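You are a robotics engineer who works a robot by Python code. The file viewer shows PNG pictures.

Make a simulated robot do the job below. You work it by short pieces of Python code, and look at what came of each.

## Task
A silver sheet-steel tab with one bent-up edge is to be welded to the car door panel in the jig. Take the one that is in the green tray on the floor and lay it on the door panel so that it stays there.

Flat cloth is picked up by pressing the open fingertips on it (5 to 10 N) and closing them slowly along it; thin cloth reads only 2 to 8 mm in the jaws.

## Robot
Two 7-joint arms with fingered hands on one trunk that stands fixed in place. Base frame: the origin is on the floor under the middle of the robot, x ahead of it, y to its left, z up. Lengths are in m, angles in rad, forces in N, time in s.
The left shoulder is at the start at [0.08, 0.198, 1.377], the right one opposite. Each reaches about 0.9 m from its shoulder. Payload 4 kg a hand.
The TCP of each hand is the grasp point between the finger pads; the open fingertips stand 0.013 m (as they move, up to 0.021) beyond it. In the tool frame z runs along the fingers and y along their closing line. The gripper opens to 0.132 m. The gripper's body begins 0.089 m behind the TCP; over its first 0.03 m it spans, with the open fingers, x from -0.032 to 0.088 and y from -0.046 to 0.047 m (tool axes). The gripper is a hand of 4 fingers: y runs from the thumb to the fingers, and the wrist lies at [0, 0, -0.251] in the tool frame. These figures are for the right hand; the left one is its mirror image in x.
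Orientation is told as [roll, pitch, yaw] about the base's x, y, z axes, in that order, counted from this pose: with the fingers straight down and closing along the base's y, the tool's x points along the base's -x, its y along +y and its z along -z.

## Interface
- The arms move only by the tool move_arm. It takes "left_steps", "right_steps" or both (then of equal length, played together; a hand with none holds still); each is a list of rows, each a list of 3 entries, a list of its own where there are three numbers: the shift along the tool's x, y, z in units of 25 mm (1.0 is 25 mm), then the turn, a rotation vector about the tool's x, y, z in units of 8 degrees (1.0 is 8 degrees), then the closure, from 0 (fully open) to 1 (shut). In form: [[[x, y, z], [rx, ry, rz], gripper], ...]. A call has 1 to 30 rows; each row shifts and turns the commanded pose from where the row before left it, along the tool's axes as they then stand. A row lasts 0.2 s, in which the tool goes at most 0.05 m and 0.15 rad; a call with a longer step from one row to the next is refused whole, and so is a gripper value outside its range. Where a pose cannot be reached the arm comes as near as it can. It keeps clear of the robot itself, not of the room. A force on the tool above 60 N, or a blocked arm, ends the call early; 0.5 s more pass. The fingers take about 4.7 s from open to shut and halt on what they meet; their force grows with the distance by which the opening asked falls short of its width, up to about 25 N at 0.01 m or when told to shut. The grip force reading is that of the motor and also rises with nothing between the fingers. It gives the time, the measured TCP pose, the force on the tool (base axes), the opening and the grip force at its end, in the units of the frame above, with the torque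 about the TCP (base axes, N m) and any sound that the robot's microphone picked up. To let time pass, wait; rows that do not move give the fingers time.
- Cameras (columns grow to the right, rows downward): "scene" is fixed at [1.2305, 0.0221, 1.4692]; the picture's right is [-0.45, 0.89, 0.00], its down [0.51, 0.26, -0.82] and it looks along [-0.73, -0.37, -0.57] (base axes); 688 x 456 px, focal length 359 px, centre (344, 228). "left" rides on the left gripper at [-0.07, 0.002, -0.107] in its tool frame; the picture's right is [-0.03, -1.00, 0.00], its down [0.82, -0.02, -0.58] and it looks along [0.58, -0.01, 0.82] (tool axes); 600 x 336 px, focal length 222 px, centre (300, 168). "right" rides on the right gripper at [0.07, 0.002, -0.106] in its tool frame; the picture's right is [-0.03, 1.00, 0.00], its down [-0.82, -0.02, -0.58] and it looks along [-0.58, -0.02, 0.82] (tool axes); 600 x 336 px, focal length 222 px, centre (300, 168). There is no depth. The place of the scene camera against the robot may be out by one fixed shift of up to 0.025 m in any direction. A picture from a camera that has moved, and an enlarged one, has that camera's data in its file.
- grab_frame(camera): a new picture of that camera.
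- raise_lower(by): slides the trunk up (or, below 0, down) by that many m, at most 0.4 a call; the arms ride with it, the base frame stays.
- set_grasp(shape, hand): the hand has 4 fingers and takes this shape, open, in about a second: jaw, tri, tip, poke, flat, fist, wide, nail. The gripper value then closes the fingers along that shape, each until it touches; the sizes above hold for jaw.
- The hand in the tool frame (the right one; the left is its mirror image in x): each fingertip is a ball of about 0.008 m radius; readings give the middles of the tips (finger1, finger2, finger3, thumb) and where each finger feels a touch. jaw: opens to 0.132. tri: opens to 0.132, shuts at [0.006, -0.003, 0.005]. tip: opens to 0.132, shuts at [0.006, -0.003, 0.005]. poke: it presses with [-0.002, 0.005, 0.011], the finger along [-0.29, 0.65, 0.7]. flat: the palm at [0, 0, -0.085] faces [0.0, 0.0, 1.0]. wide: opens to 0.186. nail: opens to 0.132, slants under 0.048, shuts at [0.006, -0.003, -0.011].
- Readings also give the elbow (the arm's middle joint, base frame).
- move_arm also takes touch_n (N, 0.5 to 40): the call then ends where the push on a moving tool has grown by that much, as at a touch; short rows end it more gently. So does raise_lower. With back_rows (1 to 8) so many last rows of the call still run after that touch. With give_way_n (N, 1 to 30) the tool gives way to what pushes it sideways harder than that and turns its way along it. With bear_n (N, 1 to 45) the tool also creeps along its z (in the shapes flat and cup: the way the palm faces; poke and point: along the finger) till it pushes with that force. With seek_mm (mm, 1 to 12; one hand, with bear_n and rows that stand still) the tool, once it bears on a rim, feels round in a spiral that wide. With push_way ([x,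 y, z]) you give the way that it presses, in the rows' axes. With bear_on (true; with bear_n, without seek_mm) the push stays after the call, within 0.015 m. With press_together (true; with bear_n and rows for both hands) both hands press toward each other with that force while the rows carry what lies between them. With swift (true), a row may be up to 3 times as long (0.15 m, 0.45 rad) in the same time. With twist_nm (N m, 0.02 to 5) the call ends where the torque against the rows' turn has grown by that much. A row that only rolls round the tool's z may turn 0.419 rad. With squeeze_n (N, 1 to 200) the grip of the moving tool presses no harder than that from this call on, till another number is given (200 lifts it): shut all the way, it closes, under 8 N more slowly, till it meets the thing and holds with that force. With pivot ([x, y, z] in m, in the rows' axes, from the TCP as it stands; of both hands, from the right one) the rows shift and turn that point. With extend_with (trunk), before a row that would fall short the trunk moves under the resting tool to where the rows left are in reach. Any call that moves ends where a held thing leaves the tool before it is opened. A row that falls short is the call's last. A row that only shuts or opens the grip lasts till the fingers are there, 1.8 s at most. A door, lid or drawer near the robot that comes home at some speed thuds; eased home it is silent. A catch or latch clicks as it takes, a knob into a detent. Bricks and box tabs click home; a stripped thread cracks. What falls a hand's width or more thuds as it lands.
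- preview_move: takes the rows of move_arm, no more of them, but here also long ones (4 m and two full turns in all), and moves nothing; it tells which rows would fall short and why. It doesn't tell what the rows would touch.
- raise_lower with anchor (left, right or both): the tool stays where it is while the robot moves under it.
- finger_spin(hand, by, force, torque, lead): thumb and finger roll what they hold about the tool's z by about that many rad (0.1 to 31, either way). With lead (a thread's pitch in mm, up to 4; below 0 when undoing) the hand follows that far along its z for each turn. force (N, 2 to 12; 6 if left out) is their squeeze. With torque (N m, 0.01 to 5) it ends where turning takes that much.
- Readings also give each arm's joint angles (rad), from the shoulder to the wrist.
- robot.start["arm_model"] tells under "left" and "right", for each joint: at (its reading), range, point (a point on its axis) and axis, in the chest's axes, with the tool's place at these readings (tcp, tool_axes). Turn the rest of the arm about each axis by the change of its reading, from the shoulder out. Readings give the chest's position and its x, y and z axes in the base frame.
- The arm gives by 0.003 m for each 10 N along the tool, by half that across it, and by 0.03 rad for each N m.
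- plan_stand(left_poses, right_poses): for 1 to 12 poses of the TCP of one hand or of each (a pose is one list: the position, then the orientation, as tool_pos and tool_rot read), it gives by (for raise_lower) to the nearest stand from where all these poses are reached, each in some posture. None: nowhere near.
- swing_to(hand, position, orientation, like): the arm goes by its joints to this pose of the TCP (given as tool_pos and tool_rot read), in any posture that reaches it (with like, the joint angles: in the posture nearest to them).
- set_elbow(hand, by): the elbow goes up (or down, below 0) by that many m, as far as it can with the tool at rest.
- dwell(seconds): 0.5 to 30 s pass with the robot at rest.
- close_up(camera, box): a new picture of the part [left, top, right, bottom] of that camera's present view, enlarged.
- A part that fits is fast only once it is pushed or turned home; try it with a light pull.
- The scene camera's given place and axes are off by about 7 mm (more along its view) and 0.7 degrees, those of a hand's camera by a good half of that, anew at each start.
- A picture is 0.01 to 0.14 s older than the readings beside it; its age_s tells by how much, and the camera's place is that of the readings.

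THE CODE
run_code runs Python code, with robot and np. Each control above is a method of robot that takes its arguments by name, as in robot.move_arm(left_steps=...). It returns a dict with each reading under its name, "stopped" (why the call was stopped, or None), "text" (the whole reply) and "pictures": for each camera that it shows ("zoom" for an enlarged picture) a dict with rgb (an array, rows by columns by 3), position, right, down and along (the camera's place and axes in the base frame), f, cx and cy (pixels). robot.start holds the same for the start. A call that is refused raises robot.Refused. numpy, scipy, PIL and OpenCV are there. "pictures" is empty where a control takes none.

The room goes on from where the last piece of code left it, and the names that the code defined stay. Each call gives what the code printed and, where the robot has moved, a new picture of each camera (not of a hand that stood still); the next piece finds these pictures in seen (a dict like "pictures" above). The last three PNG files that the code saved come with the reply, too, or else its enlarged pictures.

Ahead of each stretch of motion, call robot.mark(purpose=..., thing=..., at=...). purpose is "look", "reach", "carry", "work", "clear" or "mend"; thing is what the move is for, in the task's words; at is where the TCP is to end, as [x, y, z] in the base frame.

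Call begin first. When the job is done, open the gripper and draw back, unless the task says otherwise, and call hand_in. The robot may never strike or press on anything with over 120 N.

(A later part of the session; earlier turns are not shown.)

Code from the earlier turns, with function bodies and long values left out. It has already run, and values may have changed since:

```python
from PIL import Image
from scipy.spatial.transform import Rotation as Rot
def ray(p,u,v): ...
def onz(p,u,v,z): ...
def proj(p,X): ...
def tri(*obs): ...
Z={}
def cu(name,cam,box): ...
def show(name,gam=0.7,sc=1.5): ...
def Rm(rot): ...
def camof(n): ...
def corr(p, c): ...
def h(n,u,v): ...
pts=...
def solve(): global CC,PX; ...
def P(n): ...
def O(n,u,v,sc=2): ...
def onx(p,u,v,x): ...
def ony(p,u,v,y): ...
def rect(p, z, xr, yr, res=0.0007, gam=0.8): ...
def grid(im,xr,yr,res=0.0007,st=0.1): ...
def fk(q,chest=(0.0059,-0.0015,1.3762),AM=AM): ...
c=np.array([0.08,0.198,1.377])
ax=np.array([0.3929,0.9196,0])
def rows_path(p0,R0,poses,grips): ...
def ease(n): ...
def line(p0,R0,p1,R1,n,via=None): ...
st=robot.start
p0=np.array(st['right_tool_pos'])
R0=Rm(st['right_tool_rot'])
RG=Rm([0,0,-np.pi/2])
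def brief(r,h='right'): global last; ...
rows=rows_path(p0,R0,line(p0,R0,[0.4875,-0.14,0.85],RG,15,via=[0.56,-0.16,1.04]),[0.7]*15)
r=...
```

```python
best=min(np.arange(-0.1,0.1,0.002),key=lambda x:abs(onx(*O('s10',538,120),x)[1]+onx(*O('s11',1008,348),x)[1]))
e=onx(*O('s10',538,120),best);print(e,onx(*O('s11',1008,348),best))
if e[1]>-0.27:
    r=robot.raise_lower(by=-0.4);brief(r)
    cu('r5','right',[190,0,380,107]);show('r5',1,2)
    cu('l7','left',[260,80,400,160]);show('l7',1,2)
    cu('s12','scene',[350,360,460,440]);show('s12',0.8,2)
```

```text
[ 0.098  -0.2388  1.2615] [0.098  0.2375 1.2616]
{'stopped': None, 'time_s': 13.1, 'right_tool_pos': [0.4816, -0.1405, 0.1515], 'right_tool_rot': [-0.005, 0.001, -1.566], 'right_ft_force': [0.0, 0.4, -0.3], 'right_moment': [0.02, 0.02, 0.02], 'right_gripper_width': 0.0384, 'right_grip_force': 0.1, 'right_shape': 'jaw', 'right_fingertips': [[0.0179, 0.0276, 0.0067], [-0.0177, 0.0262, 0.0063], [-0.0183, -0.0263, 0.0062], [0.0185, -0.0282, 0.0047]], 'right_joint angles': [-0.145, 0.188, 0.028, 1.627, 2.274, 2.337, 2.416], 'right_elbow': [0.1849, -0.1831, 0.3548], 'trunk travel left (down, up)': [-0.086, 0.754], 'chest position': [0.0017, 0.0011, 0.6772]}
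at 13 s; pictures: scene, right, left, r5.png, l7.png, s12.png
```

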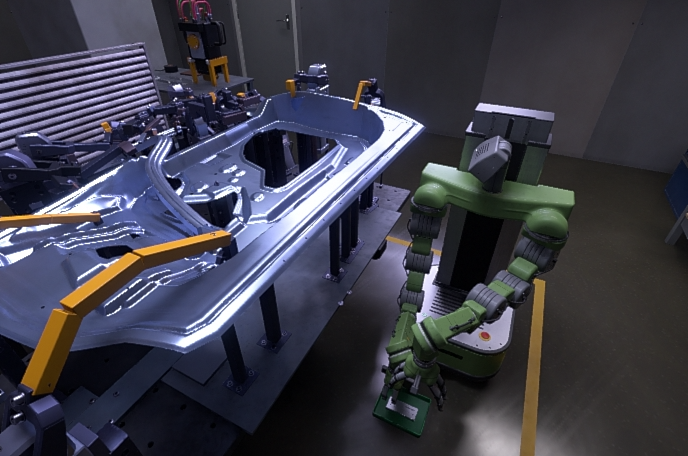

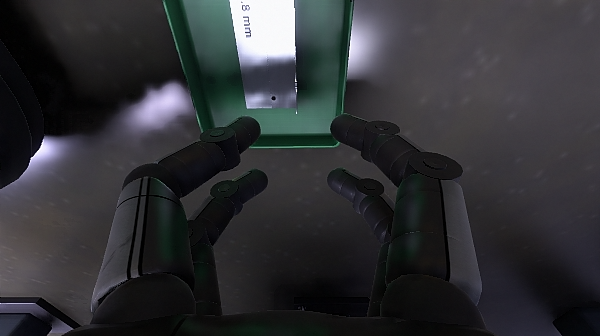

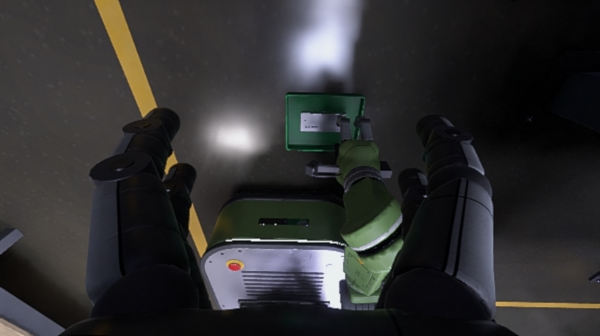

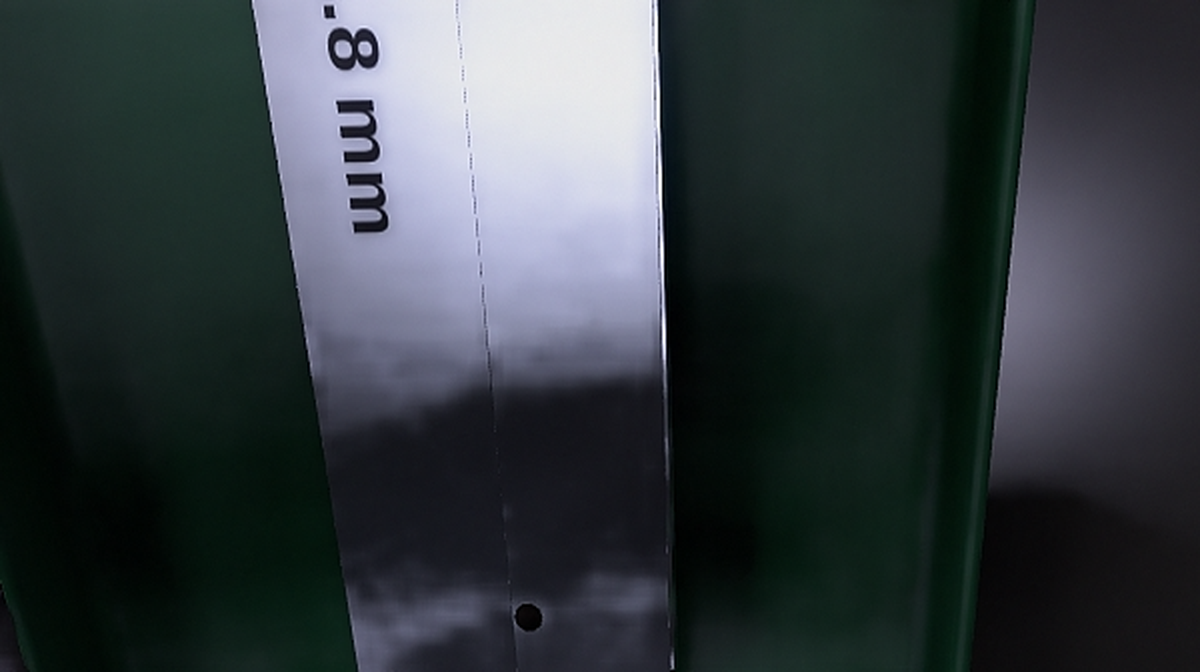

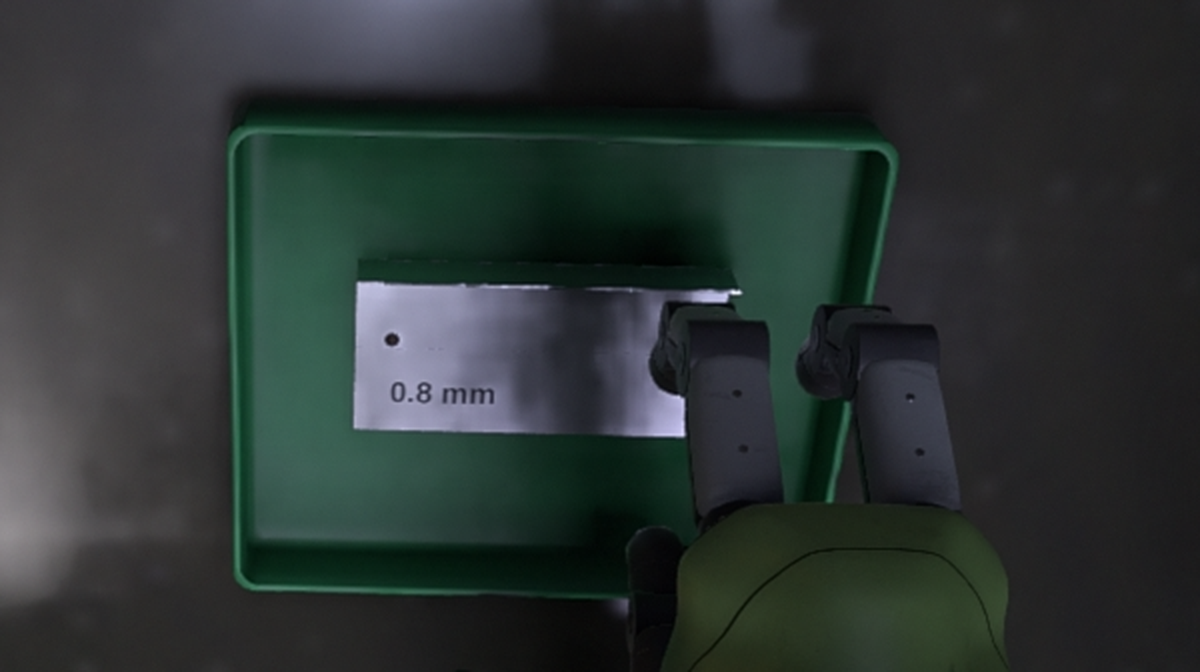

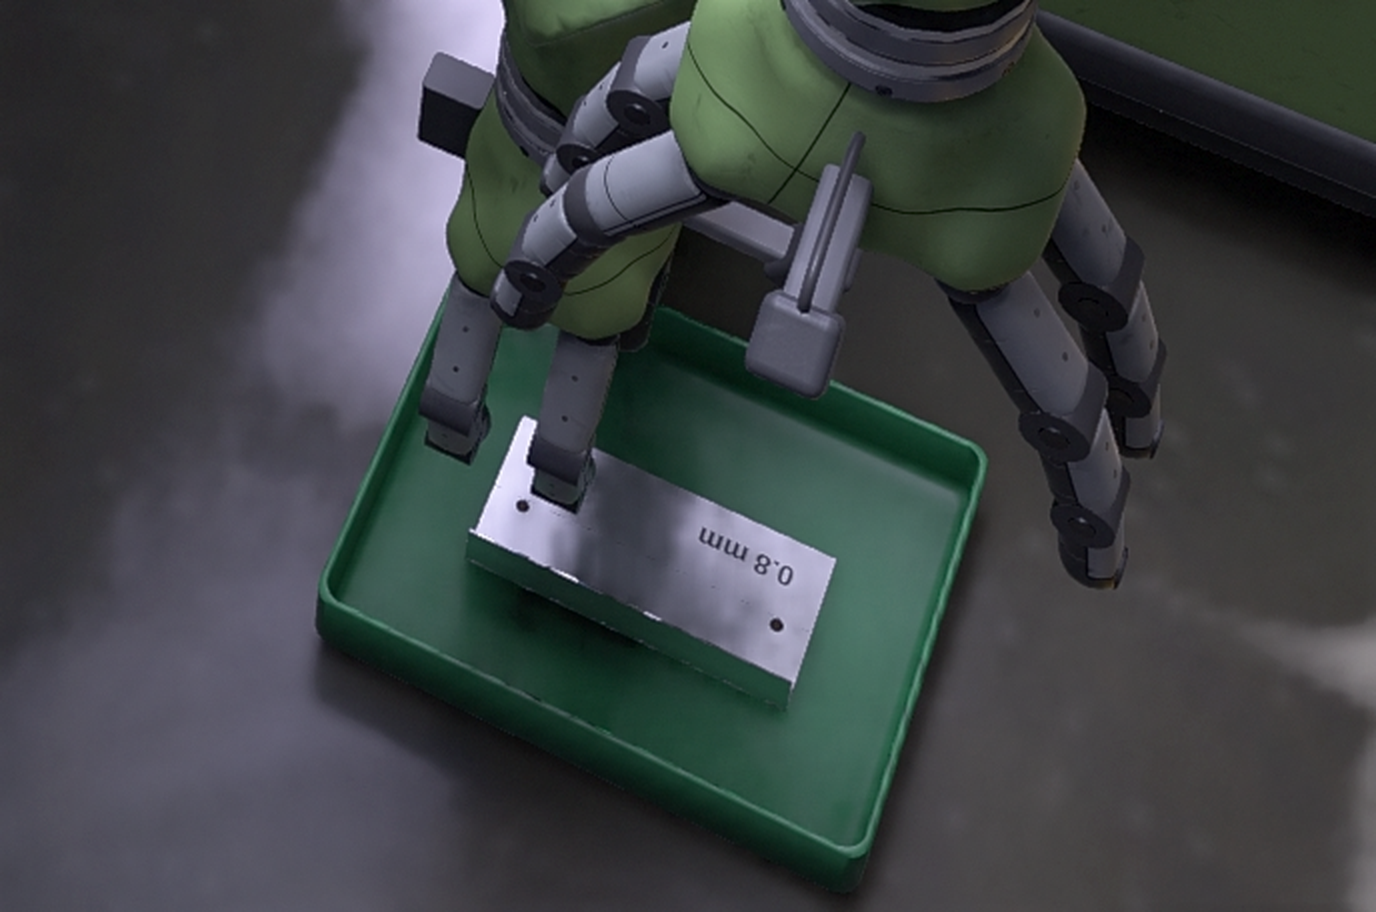

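```python
cu('r6','right',[225,80,375,200]);show('r6',0.6,2)
Z['rC']=seen['right']
pts['tabA'][0].extend([h('r4',494,460),h('l6',771,428)])
pts['tabB'][0].extend([h('l6',431,419),h('l7',354,429)])
pts['holeA'][0].extend([h('r4',596,415),h('l6',745,330.5),h('r5',528.5,617)])
pts['holeB'][0].extend([h('r4',581,33),h('l6',467.5,324),h('l7',392,339.5)])
pts['flA'][0].extend([h('r4',682,465),h('l6',794,264),h('l7',742,292)])
pts['flB'][0].extend([h('l6',434,254),h('l7',357,282)])
pts['fbA']=([h('l7',731,268),h('s12',467,562)],None)
pts['fbB']=([h('l7',359,259),h('s12',787,707)],None)
solve()
for t in last['right_fingertips']:
    X=np.array(last['right_tool_pos'])+Rm(last['right_tool_rot'])@np.array(t); print(X,proj(P('r6'),X)*2,proj(Z['r6'],X)*2,proj(P('l7'),X)*2)
for pp in [P('r5'),Z['r5']]:
    print(onz(pp,657/2,0,0.024),onz(pp,672/2,660/2,0.024))
```

```text
21.553359884696892 [[-0.0006  0.0143 -0.0109 -0.0073 -0.0011 -0.0053]
 [ 0.0008 -0.001  -0.0017  0.0054 -0.0023 -0.0052]
 [ 0.0007 -0.0026 -0.0022 -0.0108 -0.0051 -0.0026]]
tabA [ 0.4189 -0.1613  0.0039]
tabB [ 0.4188 -0.0416  0.0034]
holeA [ 0.4518 -0.1491  0.0039]
holeB [ 0.4516 -0.0534  0.0037]
flA [ 0.4786 -0.1613  0.0212]
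flB [ 0.4794 -0.0411  0.0236]
yo [-0.6507  0.3951 -0.0001]
yi [-0.5987  0.344   0.0001]
b1 [0.2058 0.1035 0.2535]
b2 [0.1938 0.1506 0.254 ]
b3 [0.1581 0.1869 0.2555]
b4 [-0.0999  0.1983  0.2568]
b5 [-0.1444  0.1859  0.2592]
b6 [-0.1483 -0.1929  0.2548]
h1 [ 0.8293 -0.309   1.0132]
h2 [ 0.7489 -0.3093  1.0137]
h3 [ 0.6745 -0.3087  1.014 ]
p1 [ 0.6898 -0.4235  0.5724]
p2 [ 0.7685 -0.4243  0.5727]
orange [ 0.8247 -0.4623  1.0315]
fbA [ 0.4798 -0.1608  0.0039]
fbB [ 0.4836 -0.0414  0.0149]
[ 0.5091 -0.1225  0.1447] [856.1687 275.2812] [864.4727 254.1126] [683.5323 367.4465]
[ 0.5079 -0.1581  0.1451] [814.6301 560.5722] [821.9202 544.9343] [824.715  376.4822]
[ 0.4554 -0.1589  0.1454] [361.4096 571.7304] [363.4653 558.6916] [793.6098 558.345 ]
[ 0.4533 -0.1221  0.147 ] [290.6598 288.6312] [290.6573 270.2726] [655.9957 564.3608]
[ 0.4787 -0.0603  0.024 ] [ 0.4784 -0.1505  0.024 ]
[ 0.4789 -0.0634  0.024 ] [ 0.4784 -0.1533  0.024 ]
at 13 s; pictures: r6.png
```

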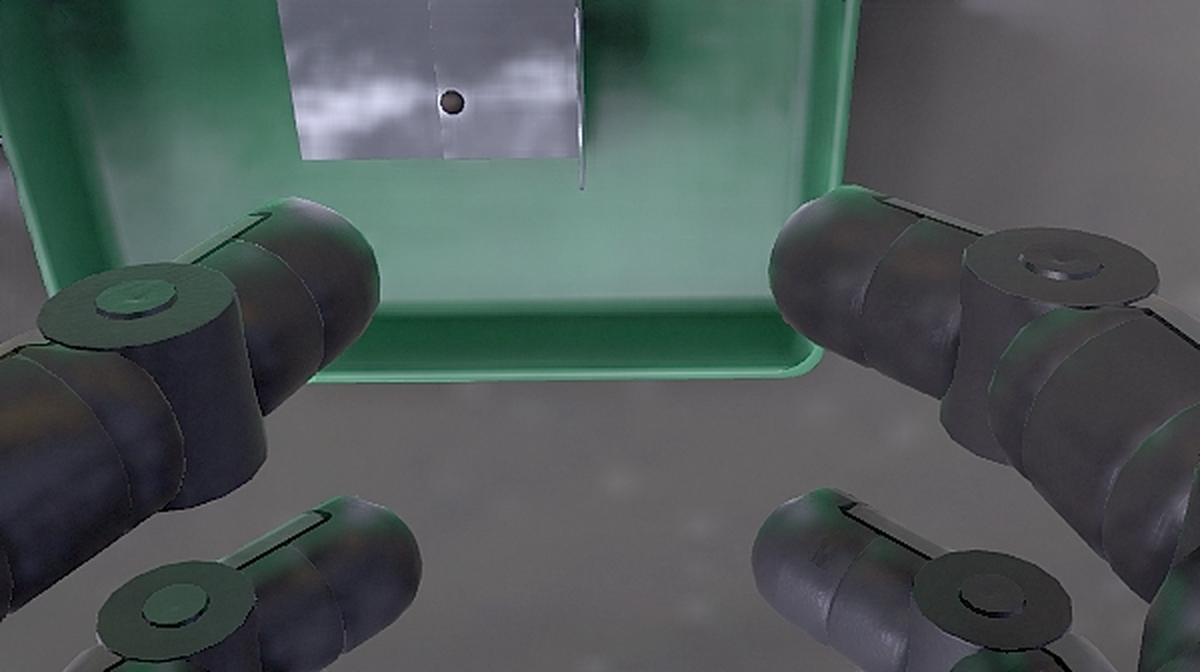

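```python
def cur(): return np.array(last['right_tool_pos']),Rm(last['right_tool_rot'])
robot.mark(purpose='reach',thing='bent-up edge of the sheet-steel tab',at=[0.479,-0.102,0.02])
p,R=cur()
rows=rows_path(p,R,line(p,R,[0.4795,-0.102,0.036],RG,8,via=[0.4795,-0.102,0.10]),[0.78]*8)
print(robot.preview_move(right_steps=rows)['text'])
r=robot.move_arm(right_steps=rows);brief(r)
cu('r7','right',[150,0,450,260]);show('r7',0.7,2)
cu('l8','left',[260,80,400,160]);show('l8',0.8,2)
```

```text
every row is in reach
right fingertips at the last pose, as now bent (base frame): [[0.508, -0.083, 0.03], [0.508, -0.119, 0.03], [0.454, -0.119, 0.03], [0.453, -0.083, 0.031]]
{'stopped': None, 'time_s': 15.3, 'right_tool_pos': [0.4797, -0.1011, 0.0355], 'right_tool_rot': [0.003, 0.003, -1.576], 'right_ft_force': [0.2, -0.1, 0.4], 'right_moment': [0.01, 0.01, 0.01], 'right_gripper_width': 0.0287, 'right_grip_force': 0.1, 'right_shape': 'jaw', 'right_fingertips': [[0.018, 0.0216, 0.0049], [-0.0181, 0.0215, 0.005], [-0.0178, -0.0226, 0.006], [0.0185, -0.0226, 0.005]], 'right_joint angles': [-0.236, 0.297, -0.143, 1.309, 2.599, 1.756, 2.838], 'right_elbow': [0.19, -0.1734, 0.3546], "right joints allow a turn about the tool's z of": [0.175, -5.76], 'trunk travel left (down, up)': [-0.086, 0.754], 'chest position': [0.0017, 0.0011, 0.6772]}
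at 15 s; pictures: scene, right, r7.png, l8.png
```

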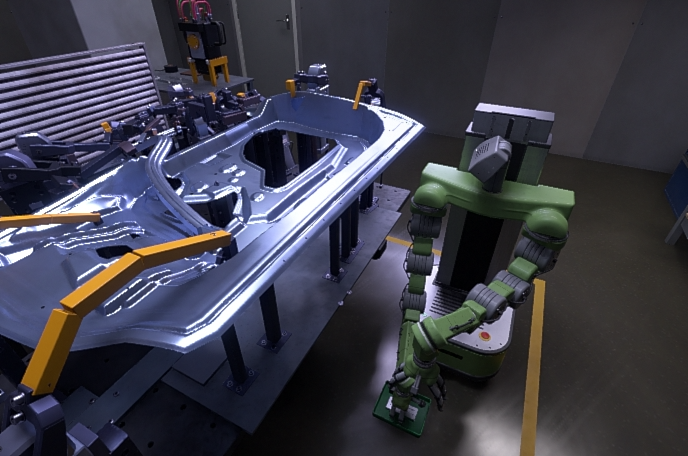

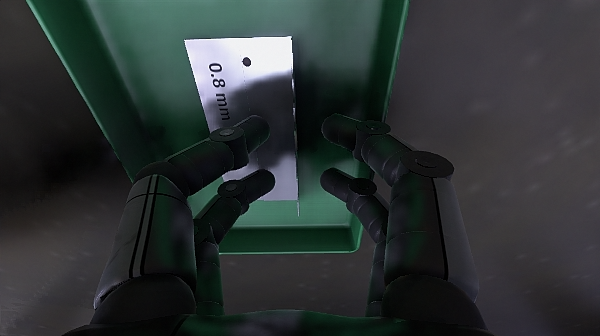

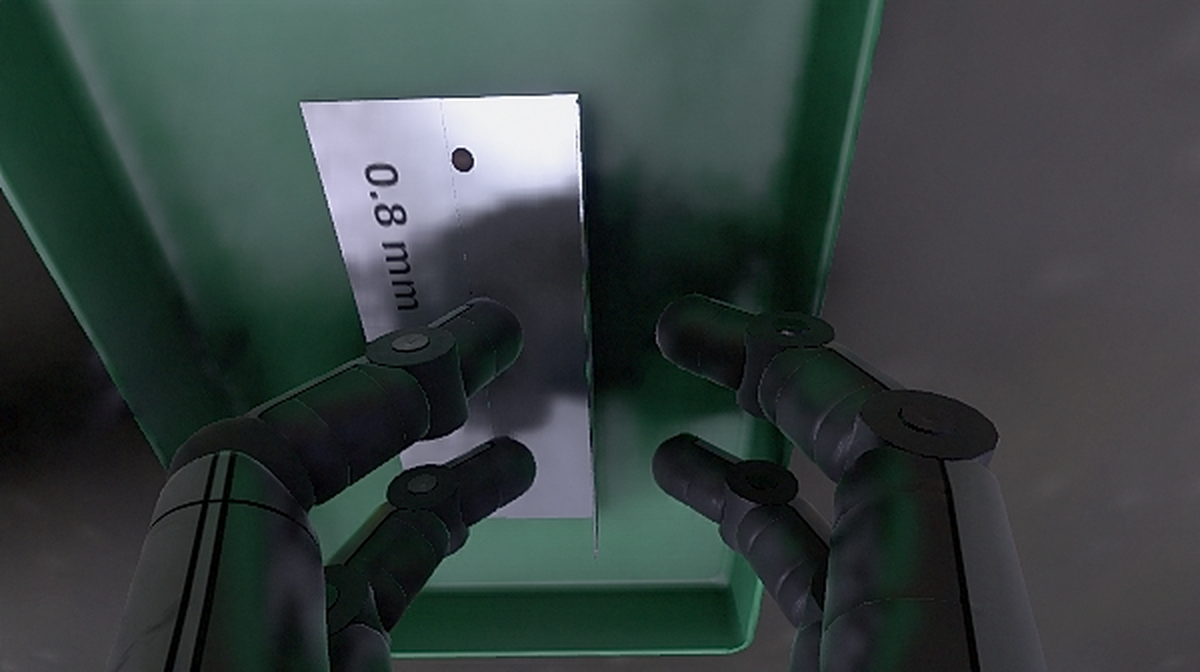

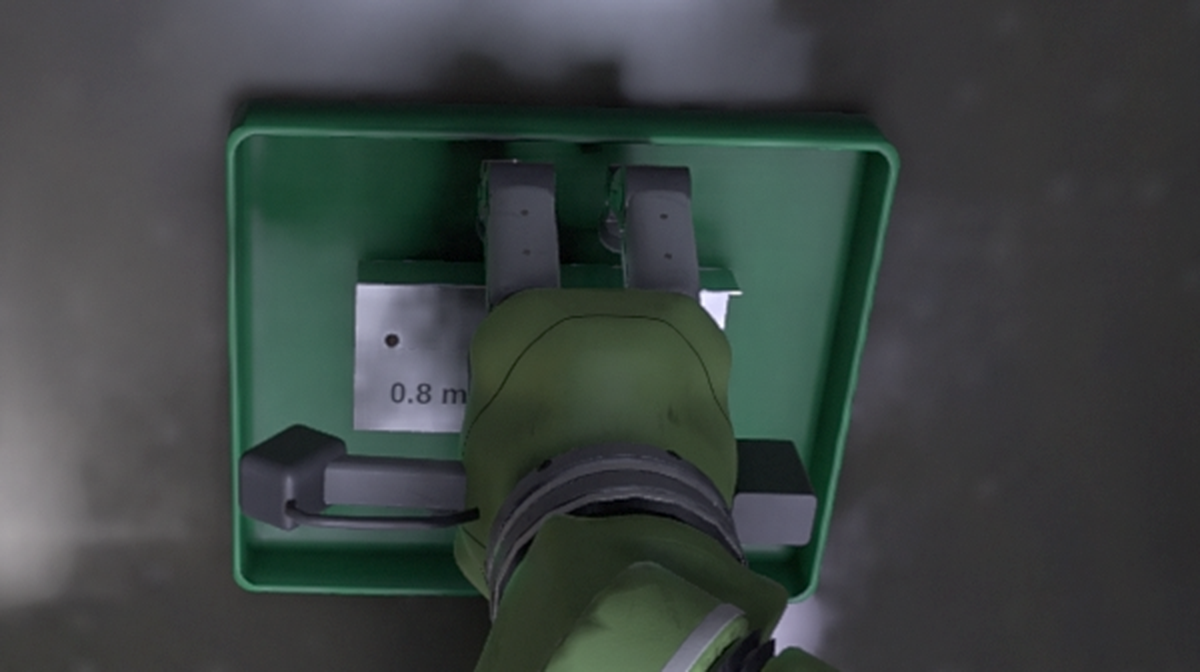

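```python
for pp in [P('r7'),Z['r7']]:
  for z in [0.002,0.004,0.006]:
    a_,b_,c_=onz(pp,300/2,102/2,z),onz(pp,579/2,97/2,z),onz(pp,594/2,518/2,z);print(z,a_,b_,c_,np.linalg.norm(a_-b_),np.linalg.norm(c_-b_))
  print(ony(pp,596/2,557/2,onz(pp,594/2,518/2,0.004)[1]))
```

```text
0.002 [ 0.4182 -0.0417  0.002 ] [ 0.4785 -0.0424  0.002 ] [ 0.4776 -0.165   0.002 ] 0.06027030283373805 0.12263769946472265
0.004 [ 0.4191 -0.0415  0.004 ] [ 0.4785 -0.0422  0.004 ] [ 0.4777 -0.1632  0.004 ] 0.059425129988099706 0.12091794614400231
0.006 [ 0.42   -0.0414  0.006 ] [ 0.4786 -0.0421  0.006 ] [ 0.4778 -0.1613  0.006 ] 0.058579957142461316 0.11919819282328195
[ 0.4785 -0.1632  0.0213]
0.002 [ 0.4184 -0.0439  0.002 ] [ 0.4782 -0.0448  0.002 ] [ 0.477  -0.1674  0.002 ] 0.0598095688878686 0.12259771782361728
0.004 [ 0.4193 -0.0438  0.004 ] [ 0.4783 -0.0447  0.004 ] [ 0.4771 -0.1655  0.004 ] 0.05896599245785635 0.120868553961507
0.006 [ 0.4202 -0.0436  0.006 ] [ 0.4784 -0.0445  0.006 ] [ 0.4771 -0.1636  0.006 ] 0.0581224160278441 0.11913939009939675
[ 0.4778 -0.1655  0.0212]
at 15 s; pictures: none, as the robot has not moved
```

```python
p,R=cur()
rows=rows_path(p,R,line(p,R,[0.4787,-0.102,0.0188],R,4),[0.8,0.83,0.86,0.88])
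r=robot.move_arm(right_steps=rows,touch_n=3);brief(r)
if not r['stopped']:
    r=robot.move_arm(right_steps=[[[0,0,0],[0,0,0],1.0]]*2);brief(r)
cu('r8','right',[150,0,450,260]);show('r8',0.7,2)
```

```text
{'stopped': None, 'time_s': 16.6, 'right_tool_pos': [0.4796, -0.1034, 0.0175], 'right_tool_rot': [0.003, 0.005, -1.576], 'right_ft_force': [1.2, -0.5, 2.4], 'right_moment': [0.03, -0.02, 0.0], 'right_gripper_width': 0.0144, 'right_grip_force': 0.1, 'right_shape': 'jaw', 'right_fingertips': [[0.0183, 0.0092, 0.0028], [-0.0176, 0.0079, 0.0034], [-0.0179, -0.0096, 0.0028], [0.0182, -0.0121, 0.0033]], 'right_touch': [None, None, None, [0.017, -0.0126, 0.0129]], 'right_joint angles': [-0.232, 0.319, -0.164, 1.244, 2.637, 1.672, 2.873], 'right_elbow': [0.1919, -0.1723, 0.3562], "right joints allow a turn about the tool's z of": [0.0, -5.76], 'trunk travel left (down, up)': [-0.086, 0.754], 'chest position': [0.0017, 0.0011, 0.6772]}
{'stopped': None, 'time_s': 18.0, 'right_tool_pos': [0.4797, -0.1033, 0.0177], 'right_tool_rot': [0.003, 0.005, -1.574], 'right_ft_force': [1.2, 0.3, 1.2], 'right_mean force': [-0.39, 0.19, 4.24], 'right_moment': [0.01, 0.02, 0.0], 'right_gripper_width': 0.0, 'right_grip_force': 25.0, 'right_shape': 'jaw', 'right_fingertips': [[0.0173, 0.0051, 0.0048], [-0.0174, 0.0051, 0.0038], [-0.0179, -0.005, 0.0037], [0.0184, -0.0051, 0.0037]], 'right_touch': [[0.0176, 0.0004, 0.0039], [-0.0174, 0.0011, 0.0041], [-0.0171, -0.0001, 0.0038], [0.0181, -0.0009, 0.0044]], 'right_joint angles': [-0.232, 0.319, -0.164, 1.246, 2.637, 1.674, 2.871], 'right_elbow': [0.1919, -0.1723, 0.3562], "right joints allow a turn about the tool's z of": [0.0, -5.76], 'trunk travel left (down, up)': [-0.086, 0.754], 'chest position': [0.0016, 0.0012, 0.6772]}
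at 18 s; pictures: scene, right, r8.png
```

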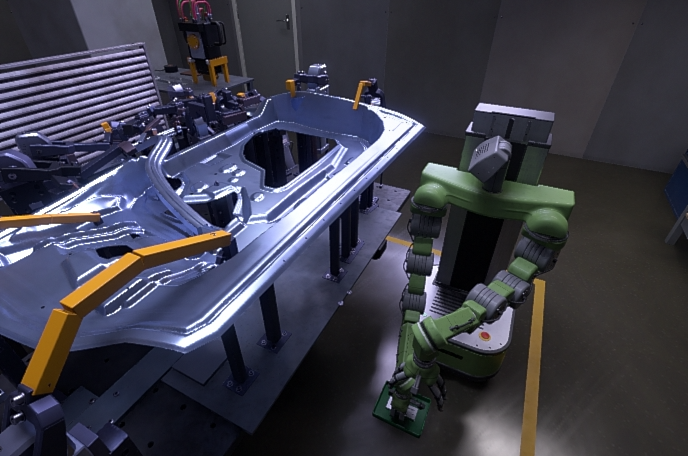

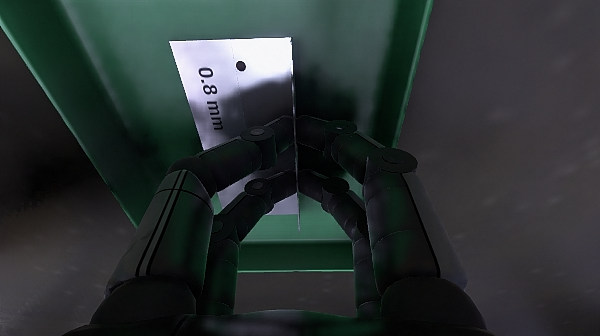

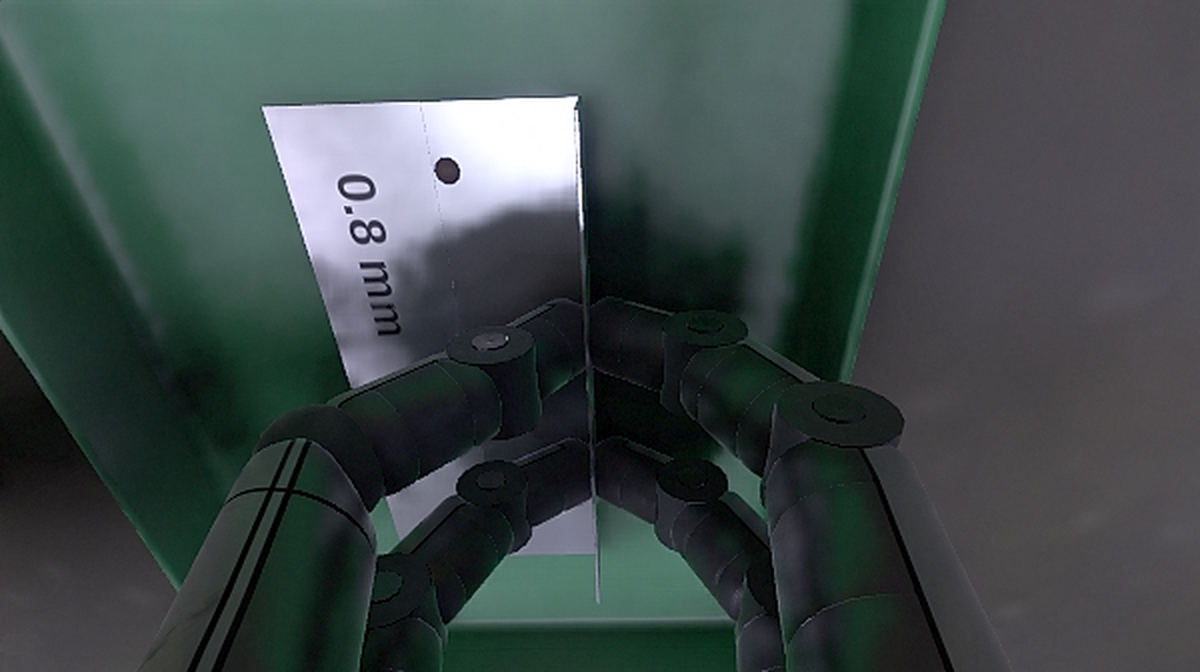

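```python
robot.mark(purpose='carry',thing='sheet-steel tab to the door panel',at=[0.52,-0.60,0.97])
p,R=cur()
rows=rows_path(p,R,line(p,R,[0.50,-0.14,0.24],RG,10,via=[0.48,-0.103,0.12]),[1.0]*10)
print(robot.preview_move(right_steps=rows)['text'])
r=robot.move_arm(right_steps=rows);brief(r)
cu('r9','right',[150,0,450,260]);show('r9',0.7,2)
cu('s13','scene',[170,140,300,226]);show('s13',0.8,2)
cu('s14','scene',[260,85,430,200]);show('s14',0.9,2)
```

```text
every row is in reach
right fingertips at the last pose, as now bent (base frame): [[0.505, -0.12, 0.238], [0.505, -0.156, 0.238], [0.495, -0.156, 0.238], [0.495, -0.12, 0.237]]
{'stopped': None, 'time_s': 20.5, 'right_tool_pos': [0.4991, -0.1395, 0.2417], 'right_tool_rot': [0.006, -0.005, -1.575], 'right_ft_force': [0.3, -0.3, -1.1], 'right_moment': [-0.04, -0.02, -0.01], 'right_gripper_width': 0.0, 'right_grip_force': 25.0, 'right_shape': 'jaw', 'right_fingertips': [[0.0173, 0.0051, 0.0048], [-0.0174, 0.0051, 0.0038], [-0.0179, -0.005, 0.0037], [0.0184, -0.0051, 0.0037]], 'right_touch': [[0.0187, 0.0001, 0.0034], [-0.018, 0.0001, 0.0037], [-0.0176, 0.0003, 0.0047], [0.0188, -0.0006, 0.0038]], 'right_joint angles': [-0.141, 0.134, 0.367, 1.564, 1.852, 2.845, 2.002], 'right_elbow': [0.2151, -0.1787, 0.3838], "right joints allow a turn about the tool's z of": [0.873, -5.585], 'trunk travel left (down, up)': [-0.086, 0.754], 'chest position': [0.0018, 0.0011, 0.6772]}
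at 20 s; pictures: scene, right, r9.png, s13.png, s14.png
```

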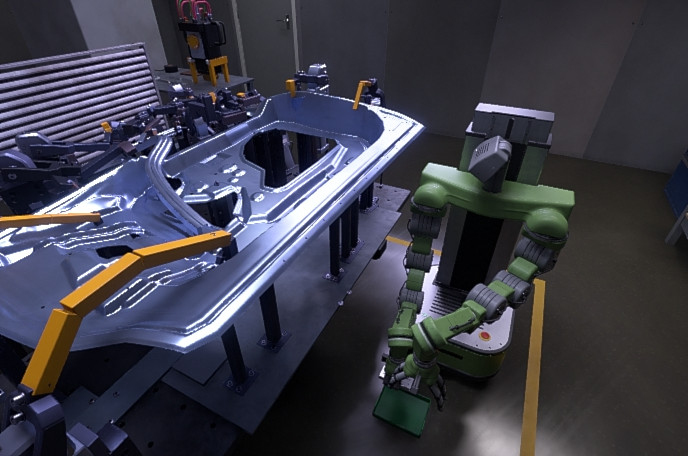

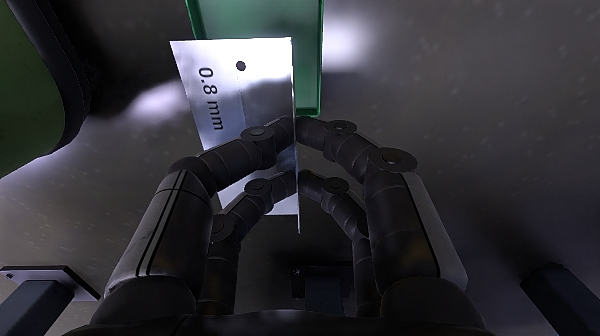

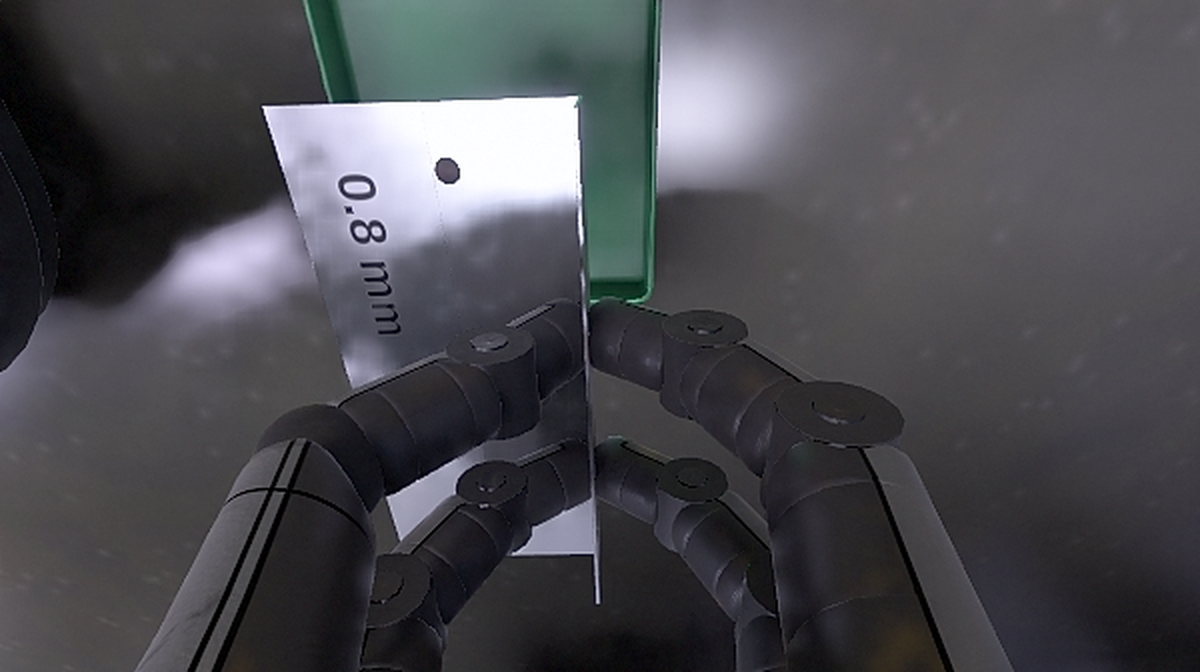

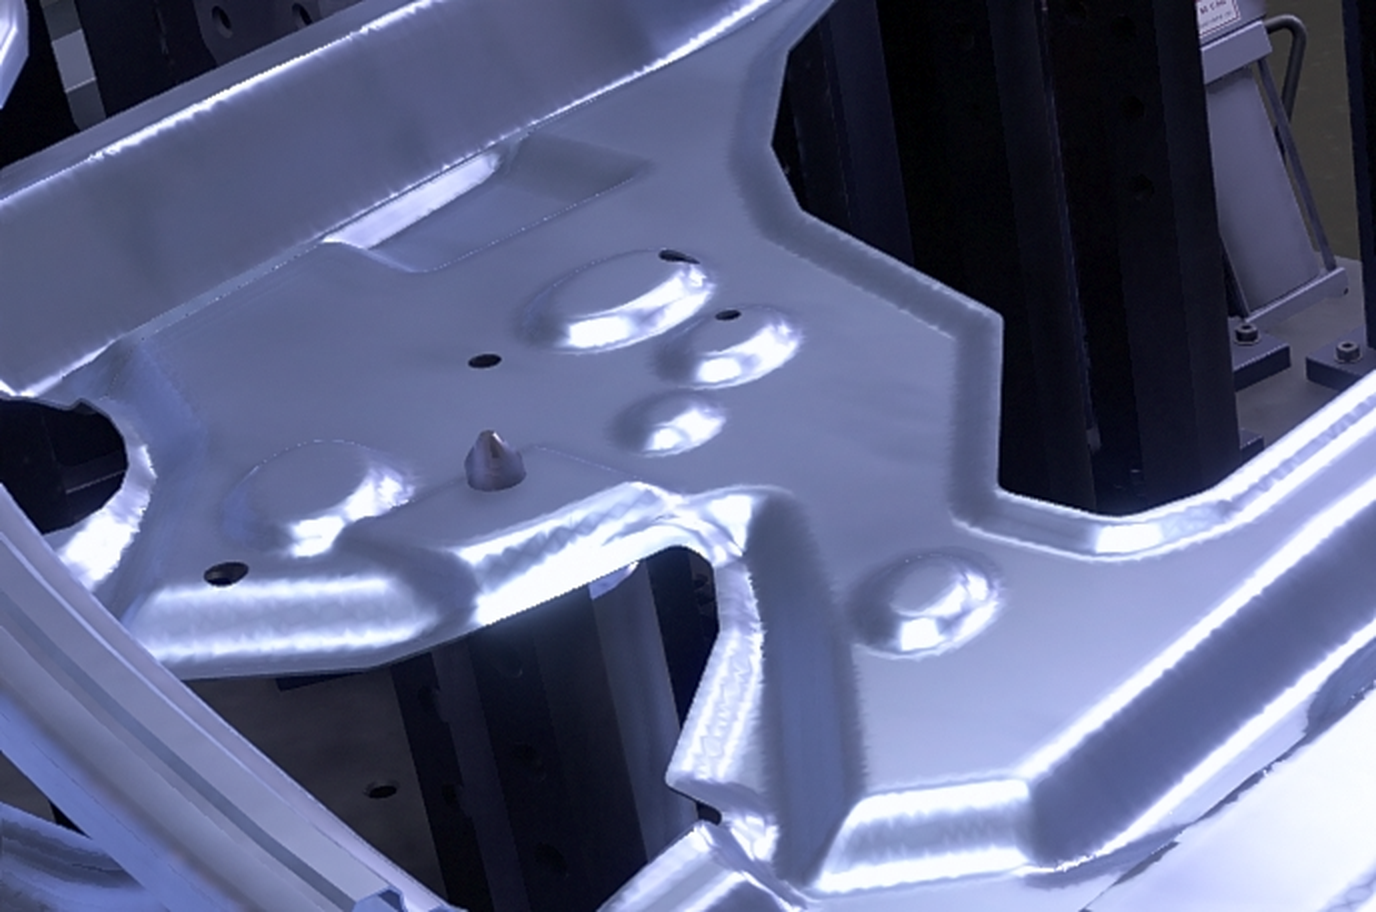

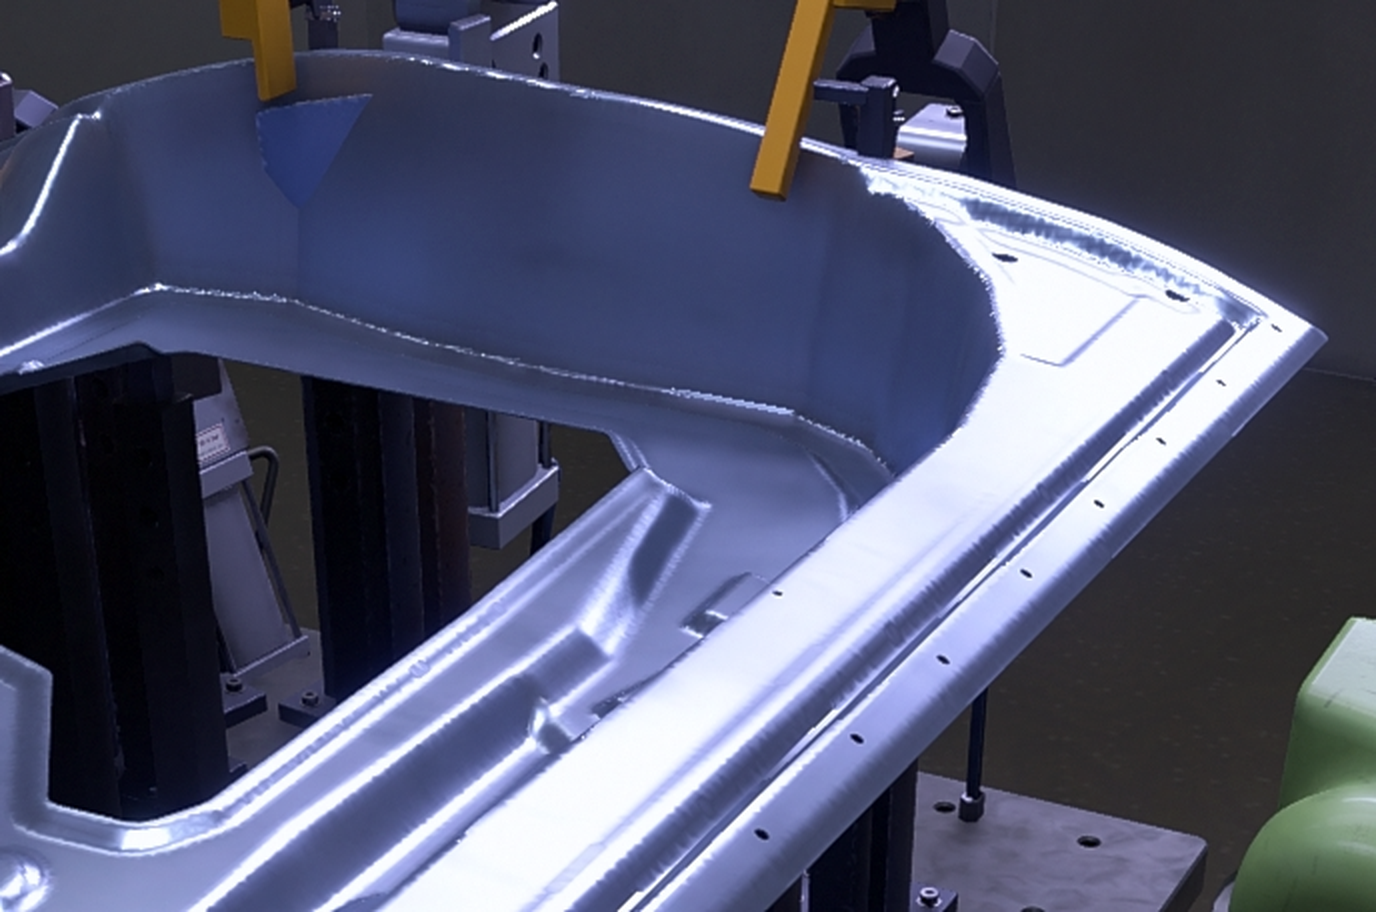

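```python
r=robot.raise_lower(by=0.4);brief(r)
if not r['stopped']:
    r=robot.raise_lower(by=0.28);brief(r)
```

```text
{'stopped': None, 'time_s': 25.9, 'right_tool_pos': [0.4994, -0.1397, 0.6403], 'right_tool_rot': [0.004, -0.007, -1.574], 'right_ft_force': [-0.1, -0.6, -1.0], 'right_moment': [0.03, -0.04, 0.0], 'right_gripper_width': 0.0, 'right_grip_force': 24.6, 'right_shape': 'jaw', 'right_fingertips': [[0.0173, 0.0051, 0.0048], [-0.0174, 0.0051, 0.0038], [-0.0179, -0.005, 0.0037], [0.0184, -0.0051, 0.0037]], 'right_touch': [[0.0181, -0.0007, 0.0035], [-0.0179, 0.0001, 0.0036], [-0.0183, 0.0001, 0.0042], [0.0183, -0.0015, 0.004]], 'right_joint angles': [-0.143, 0.087, 0.468, 1.503, 1.876, 2.819, 2.026], 'right_elbow': [0.2105, -0.1814, 0.7841], 'trunk travel left (down, up)': [-0.486, 0.354], 'chest position': [0.0033, -0.0007, 1.0737]}
{'stopped': None, 'time_s': 30.6, 'right_tool_pos': [0.5009, -0.1403, 0.9211], 'right_tool_rot': [0.004, -0.005, -1.575], 'right_ft_force': [0.1, 0.3, -0.6], 'right_moment': [-0.01, -0.04, -0.01], 'right_gripper_width': 0.0, 'right_grip_force': 24.6, 'right_shape': 'jaw', 'right_fingertips': [[0.0173, 0.0051, 0.0048], [-0.0174, 0.0051, 0.0038], [-0.0179, -0.005, 0.0037], [0.0184, -0.0051, 0.0037]], 'right_touch': [[0.0177, 0.0004, 0.0039], [-0.0187, -0.0001, 0.0036], [-0.0175, -0.0002, 0.0041], [0.0175, -0.0014, 0.0045]], 'right_joint angles': [-0.143, 0.077, 0.489, 1.496, 1.862, 2.834, 2.014], 'right_elbow': [0.2131, -0.1777, 1.0602], 'trunk travel left (down, up)': [-0.766, 0.074], 'chest position': [0.0044, -0.0015, 1.3516]}
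at 31 s; pictures: scene, right, left
```

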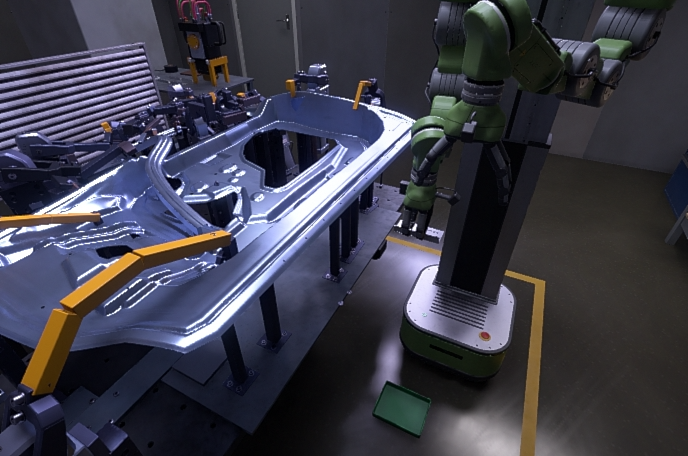

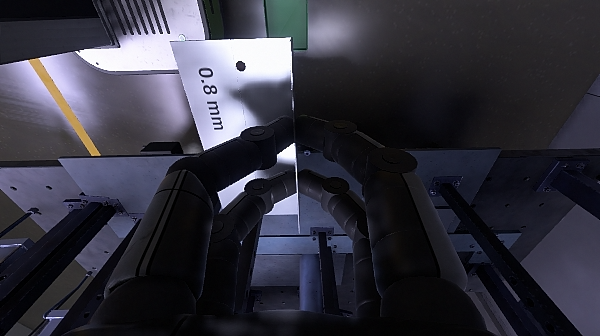

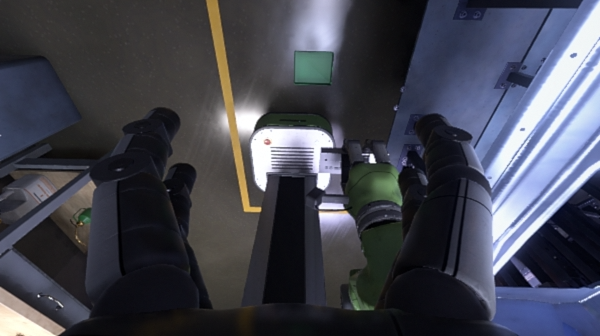

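```python
print(tri(O('r1',25,172),O('s13',1030,778)),tri(O('r1',150,235),O('s13',1050,870)),tri(O('r1',120,372),O('s2',455,535)))
xr=(0.38,0.72);yr=(-0.9,-0.44);res=0.0004
def pix(X): return (int((yr[1]-X[1])/res),int((xr[1]-X[0])/res))
def foot(p,R): return [np.array(p)+R@np.array(c) for c in [(0.06,0,0.014),(-0.06,0,0.014),(-0.06,-0.061,0.014),(0.06,-0.061,0.014)]]
im=grid(rect(P('s13'),0.95,xr,yr,res),xr,yr,res,0.05)
Image.fromarray(im).save('top.png')
```

```text
(array([ 0.6299, -0.5058,  0.9469]), [0.0006, 0.0006]) (array([ 0.6467, -0.4907,  0.9366]), [0.002, 0.002]) (array([ 0.6853, -0.5344,  0.9321]), [0.0005, 0.0005])
at 31 s; pictures: top.png
```

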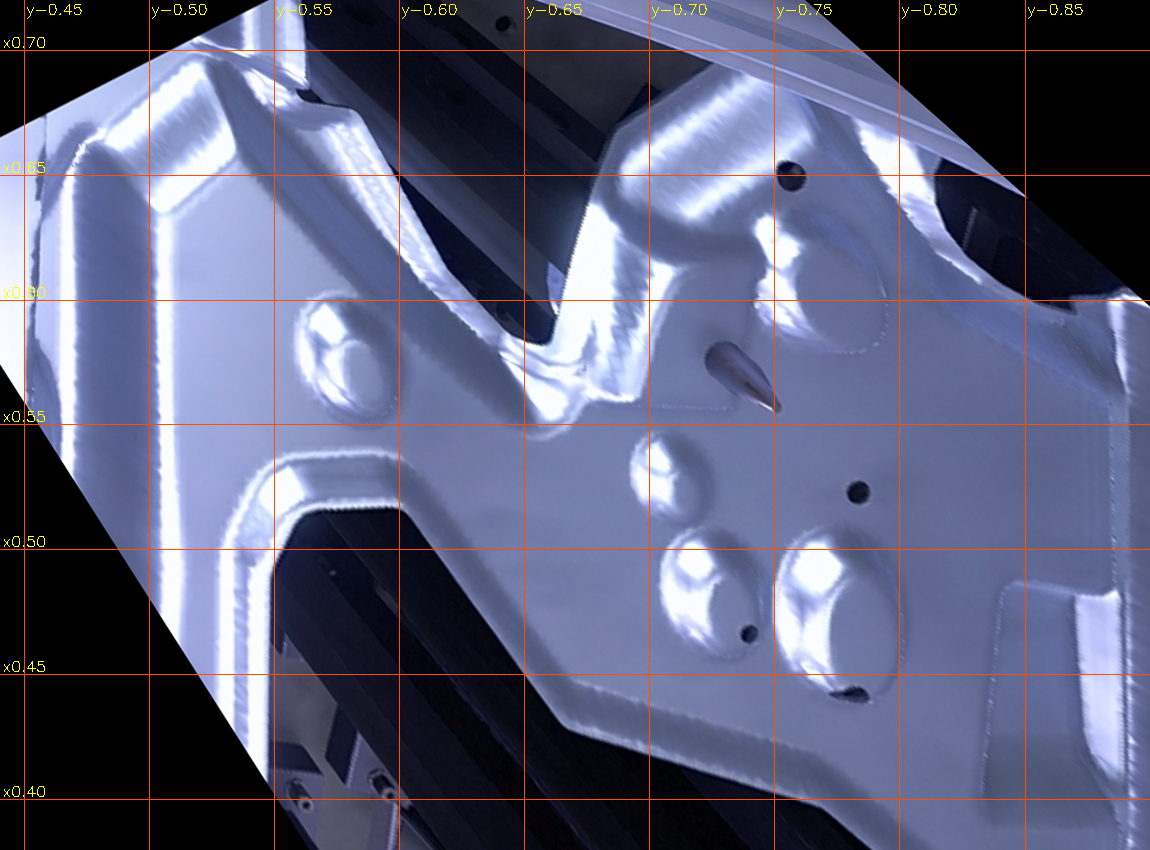

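```python
from math import comb
def bez(ctrl,R0,R1,n,rs=None):
    ctrl=np.array(ctrl,float);m=len(ctrl)-1;tt=np.linspace(0,1,400)
    C=sum(comb(m,i)*((1-tt)**(m-i)*tt**i)[:,None]*ctrl[i] for i in range(m+1))
    L=np.r_[0,np.cumsum(np.linalg.norm(np.diff(C,axis=0),axis=1))];L/=L[-1]
    rv=Rot.from_matrix(R0.T@R1).as_rotvec()
    return [(np.array([np.interp(s,L,C[:,k]) for k in range(3)]),R0@Rot.from_rotvec(rv*(rs(s) if rs else s)).as_matrix()) for s in ease(n)]
p,R=cur()
RW=Rm([0,0,np.radians(-15)]);W=[0.56,-0.47,1.09]
path=bez([p,[0.52,-0.165,1.08],[0.60,-0.25,1.11],W],R,RW,16)
for q,Rq in path:
    f=np.array(foot(q,Rq));print(q,'tab ymin %.3f z %.3f'%(f[:,1].min(),f[:,2].min()),'left arm %.3f'%(-0.393*(q[0]-0.08)-0.92*(q[1]-0.198)))
rowsW=rows_path(p,R,path,[1.0]*16)
RP=Rm([0,0,np.radians(35)])
path2=bez([W,[0.51,-0.63,1.08],[0.51,-0.63,0.955]],RW,RP,12)
print(robot.preview_move(right_steps=rows_path(p,R,path+path2,[1.0]*28))['text'])
```

```text
[ 0.503  -0.143   0.9368] tab ymin -0.206 z 0.922 left arm 0.147
[ 0.5065 -0.1474  0.9566] tab ymin -0.214 z 0.942 left arm 0.150
[ 0.5117 -0.1541  0.9795] tab ymin -0.224 z 0.965 left arm 0.154
[ 0.519  -0.1641  1.0041] tab ymin -0.238 z 0.990 left arm 0.161
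[ 0.5284 -0.1788  1.0287] tab ymin -0.256 z 1.014 left arm 0.170
[ 0.5393 -0.199   1.051 ] tab ymin -0.280 z 1.037 left arm 0.185
[ 0.5501 -0.2248  1.069 ] tab ymin -0.308 z 1.055 left arm 0.204
[ 0.5593 -0.2549  1.0817] tab ymin -0.340 z 1.067 left arm 0.228
[ 0.5659 -0.2872  1.0896] tab ymin -0.373 z 1.075 left arm 0.255
[ 0.5697 -0.3201  1.0937] tab ymin -0.405 z 1.080 left arm 0.284
[ 0.571  -0.3521  1.0953] tab ymin -0.437 z 1.081 left arm 0.313
[ 0.5704 -0.3822  1.0953] tab ymin -0.465 z 1.081 left arm 0.341
[ 0.5684 -0.4097  1.0943] tab ymin -0.491 z 1.080 left arm 0.367
[ 0.5657 -0.4339  1.0929] tab ymin -0.513 z 1.079 left arm 0.390
[ 0.5627 -0.4542  1.0914] tab ymin -0.531 z 1.077 left arm 0.410
[ 0.56 -0.47  1.09] tab ymin -0.544 z 1.076 left arm 0.426
every row is in reach
right fingertips at the last pose, as now bent (base frame): [[0.493, -0.635, 0.952], [0.522, -0.615, 0.952], [0.528, -0.623, 0.952], [0.498, -0.644, 0.952]]
at 31 s; pictures: scene
```

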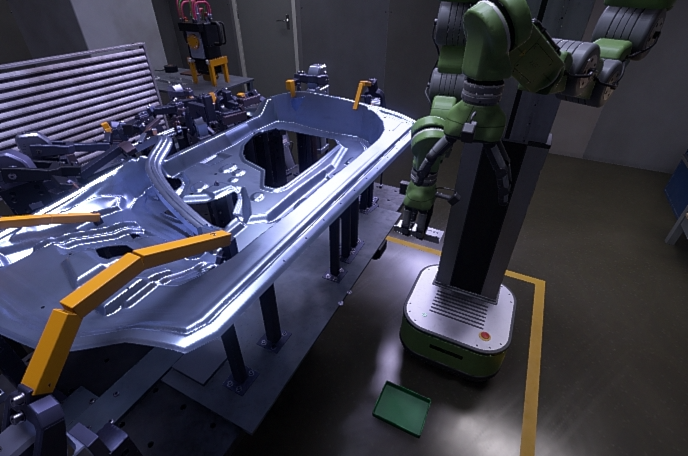

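```python
robot.mark(purpose='carry',thing='sheet-steel tab to the door panel',at=[0.51,-0.63,0.965])
path=bez([p,[0.518,-0.163,1.10],[0.59,-0.245,1.115],W],R,RW,16)
r=robot.move_arm(right_steps=rows_path(p,R,path,[1.0]*16));brief(r)
Z['rW']=r['pictures']['right']
cu('r10','right',[0,0,260,170]);show('r10',0.85,2)
cu('r11','right',[280,0,600,200]);show('r11',0.85,2)
```

```text
{'stopped': None, 'time_s': 35.1, 'right_tool_pos': [0.5624, -0.4703, 1.0906], 'right_tool_rot': [-0.003, 0.002, -0.258], 'right_ft_force': [-0.1, -0.5, -0.8], 'right_moment': [0.02, 0.03, 0.02], 'right_gripper_width': 0.0, 'right_grip_force': 25.0, 'right_shape': 'jaw', 'right_fingertips': [[0.0173, 0.0051, 0.0048], [-0.0174, 0.0051, 0.0038], [-0.0179, -0.005, 0.0037], [0.0184, -0.0051, 0.0037]], 'right_touch': [[0.0184, 0.0, 0.004], [-0.017, 0.0005, 0.0042], [-0.0185, -0.0003, 0.0043], [0.0175, -0.0014, 0.0047]], 'right_joint angles': [0.511, 0.569, 1.155, 0.213, 2.147, 2.51, 0.325], 'right_elbow': [0.2977, -0.322, 1.2686], "right joints allow a turn about the tool's z of": [2.967, -3.316], 'trunk travel left (down, up)': [-0.761, 0.079], 'chest position': [0.0042, -0.0031, 1.3511]}
Traceback (most recent call last):
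  File "code24", line 5, in <module>
    Z['rW']=r['pictures']['right']
            ~~~~~~~~~~~~~^^^^^^^^^
KeyError: 'right'
at 35 s; pictures: scene, right
```

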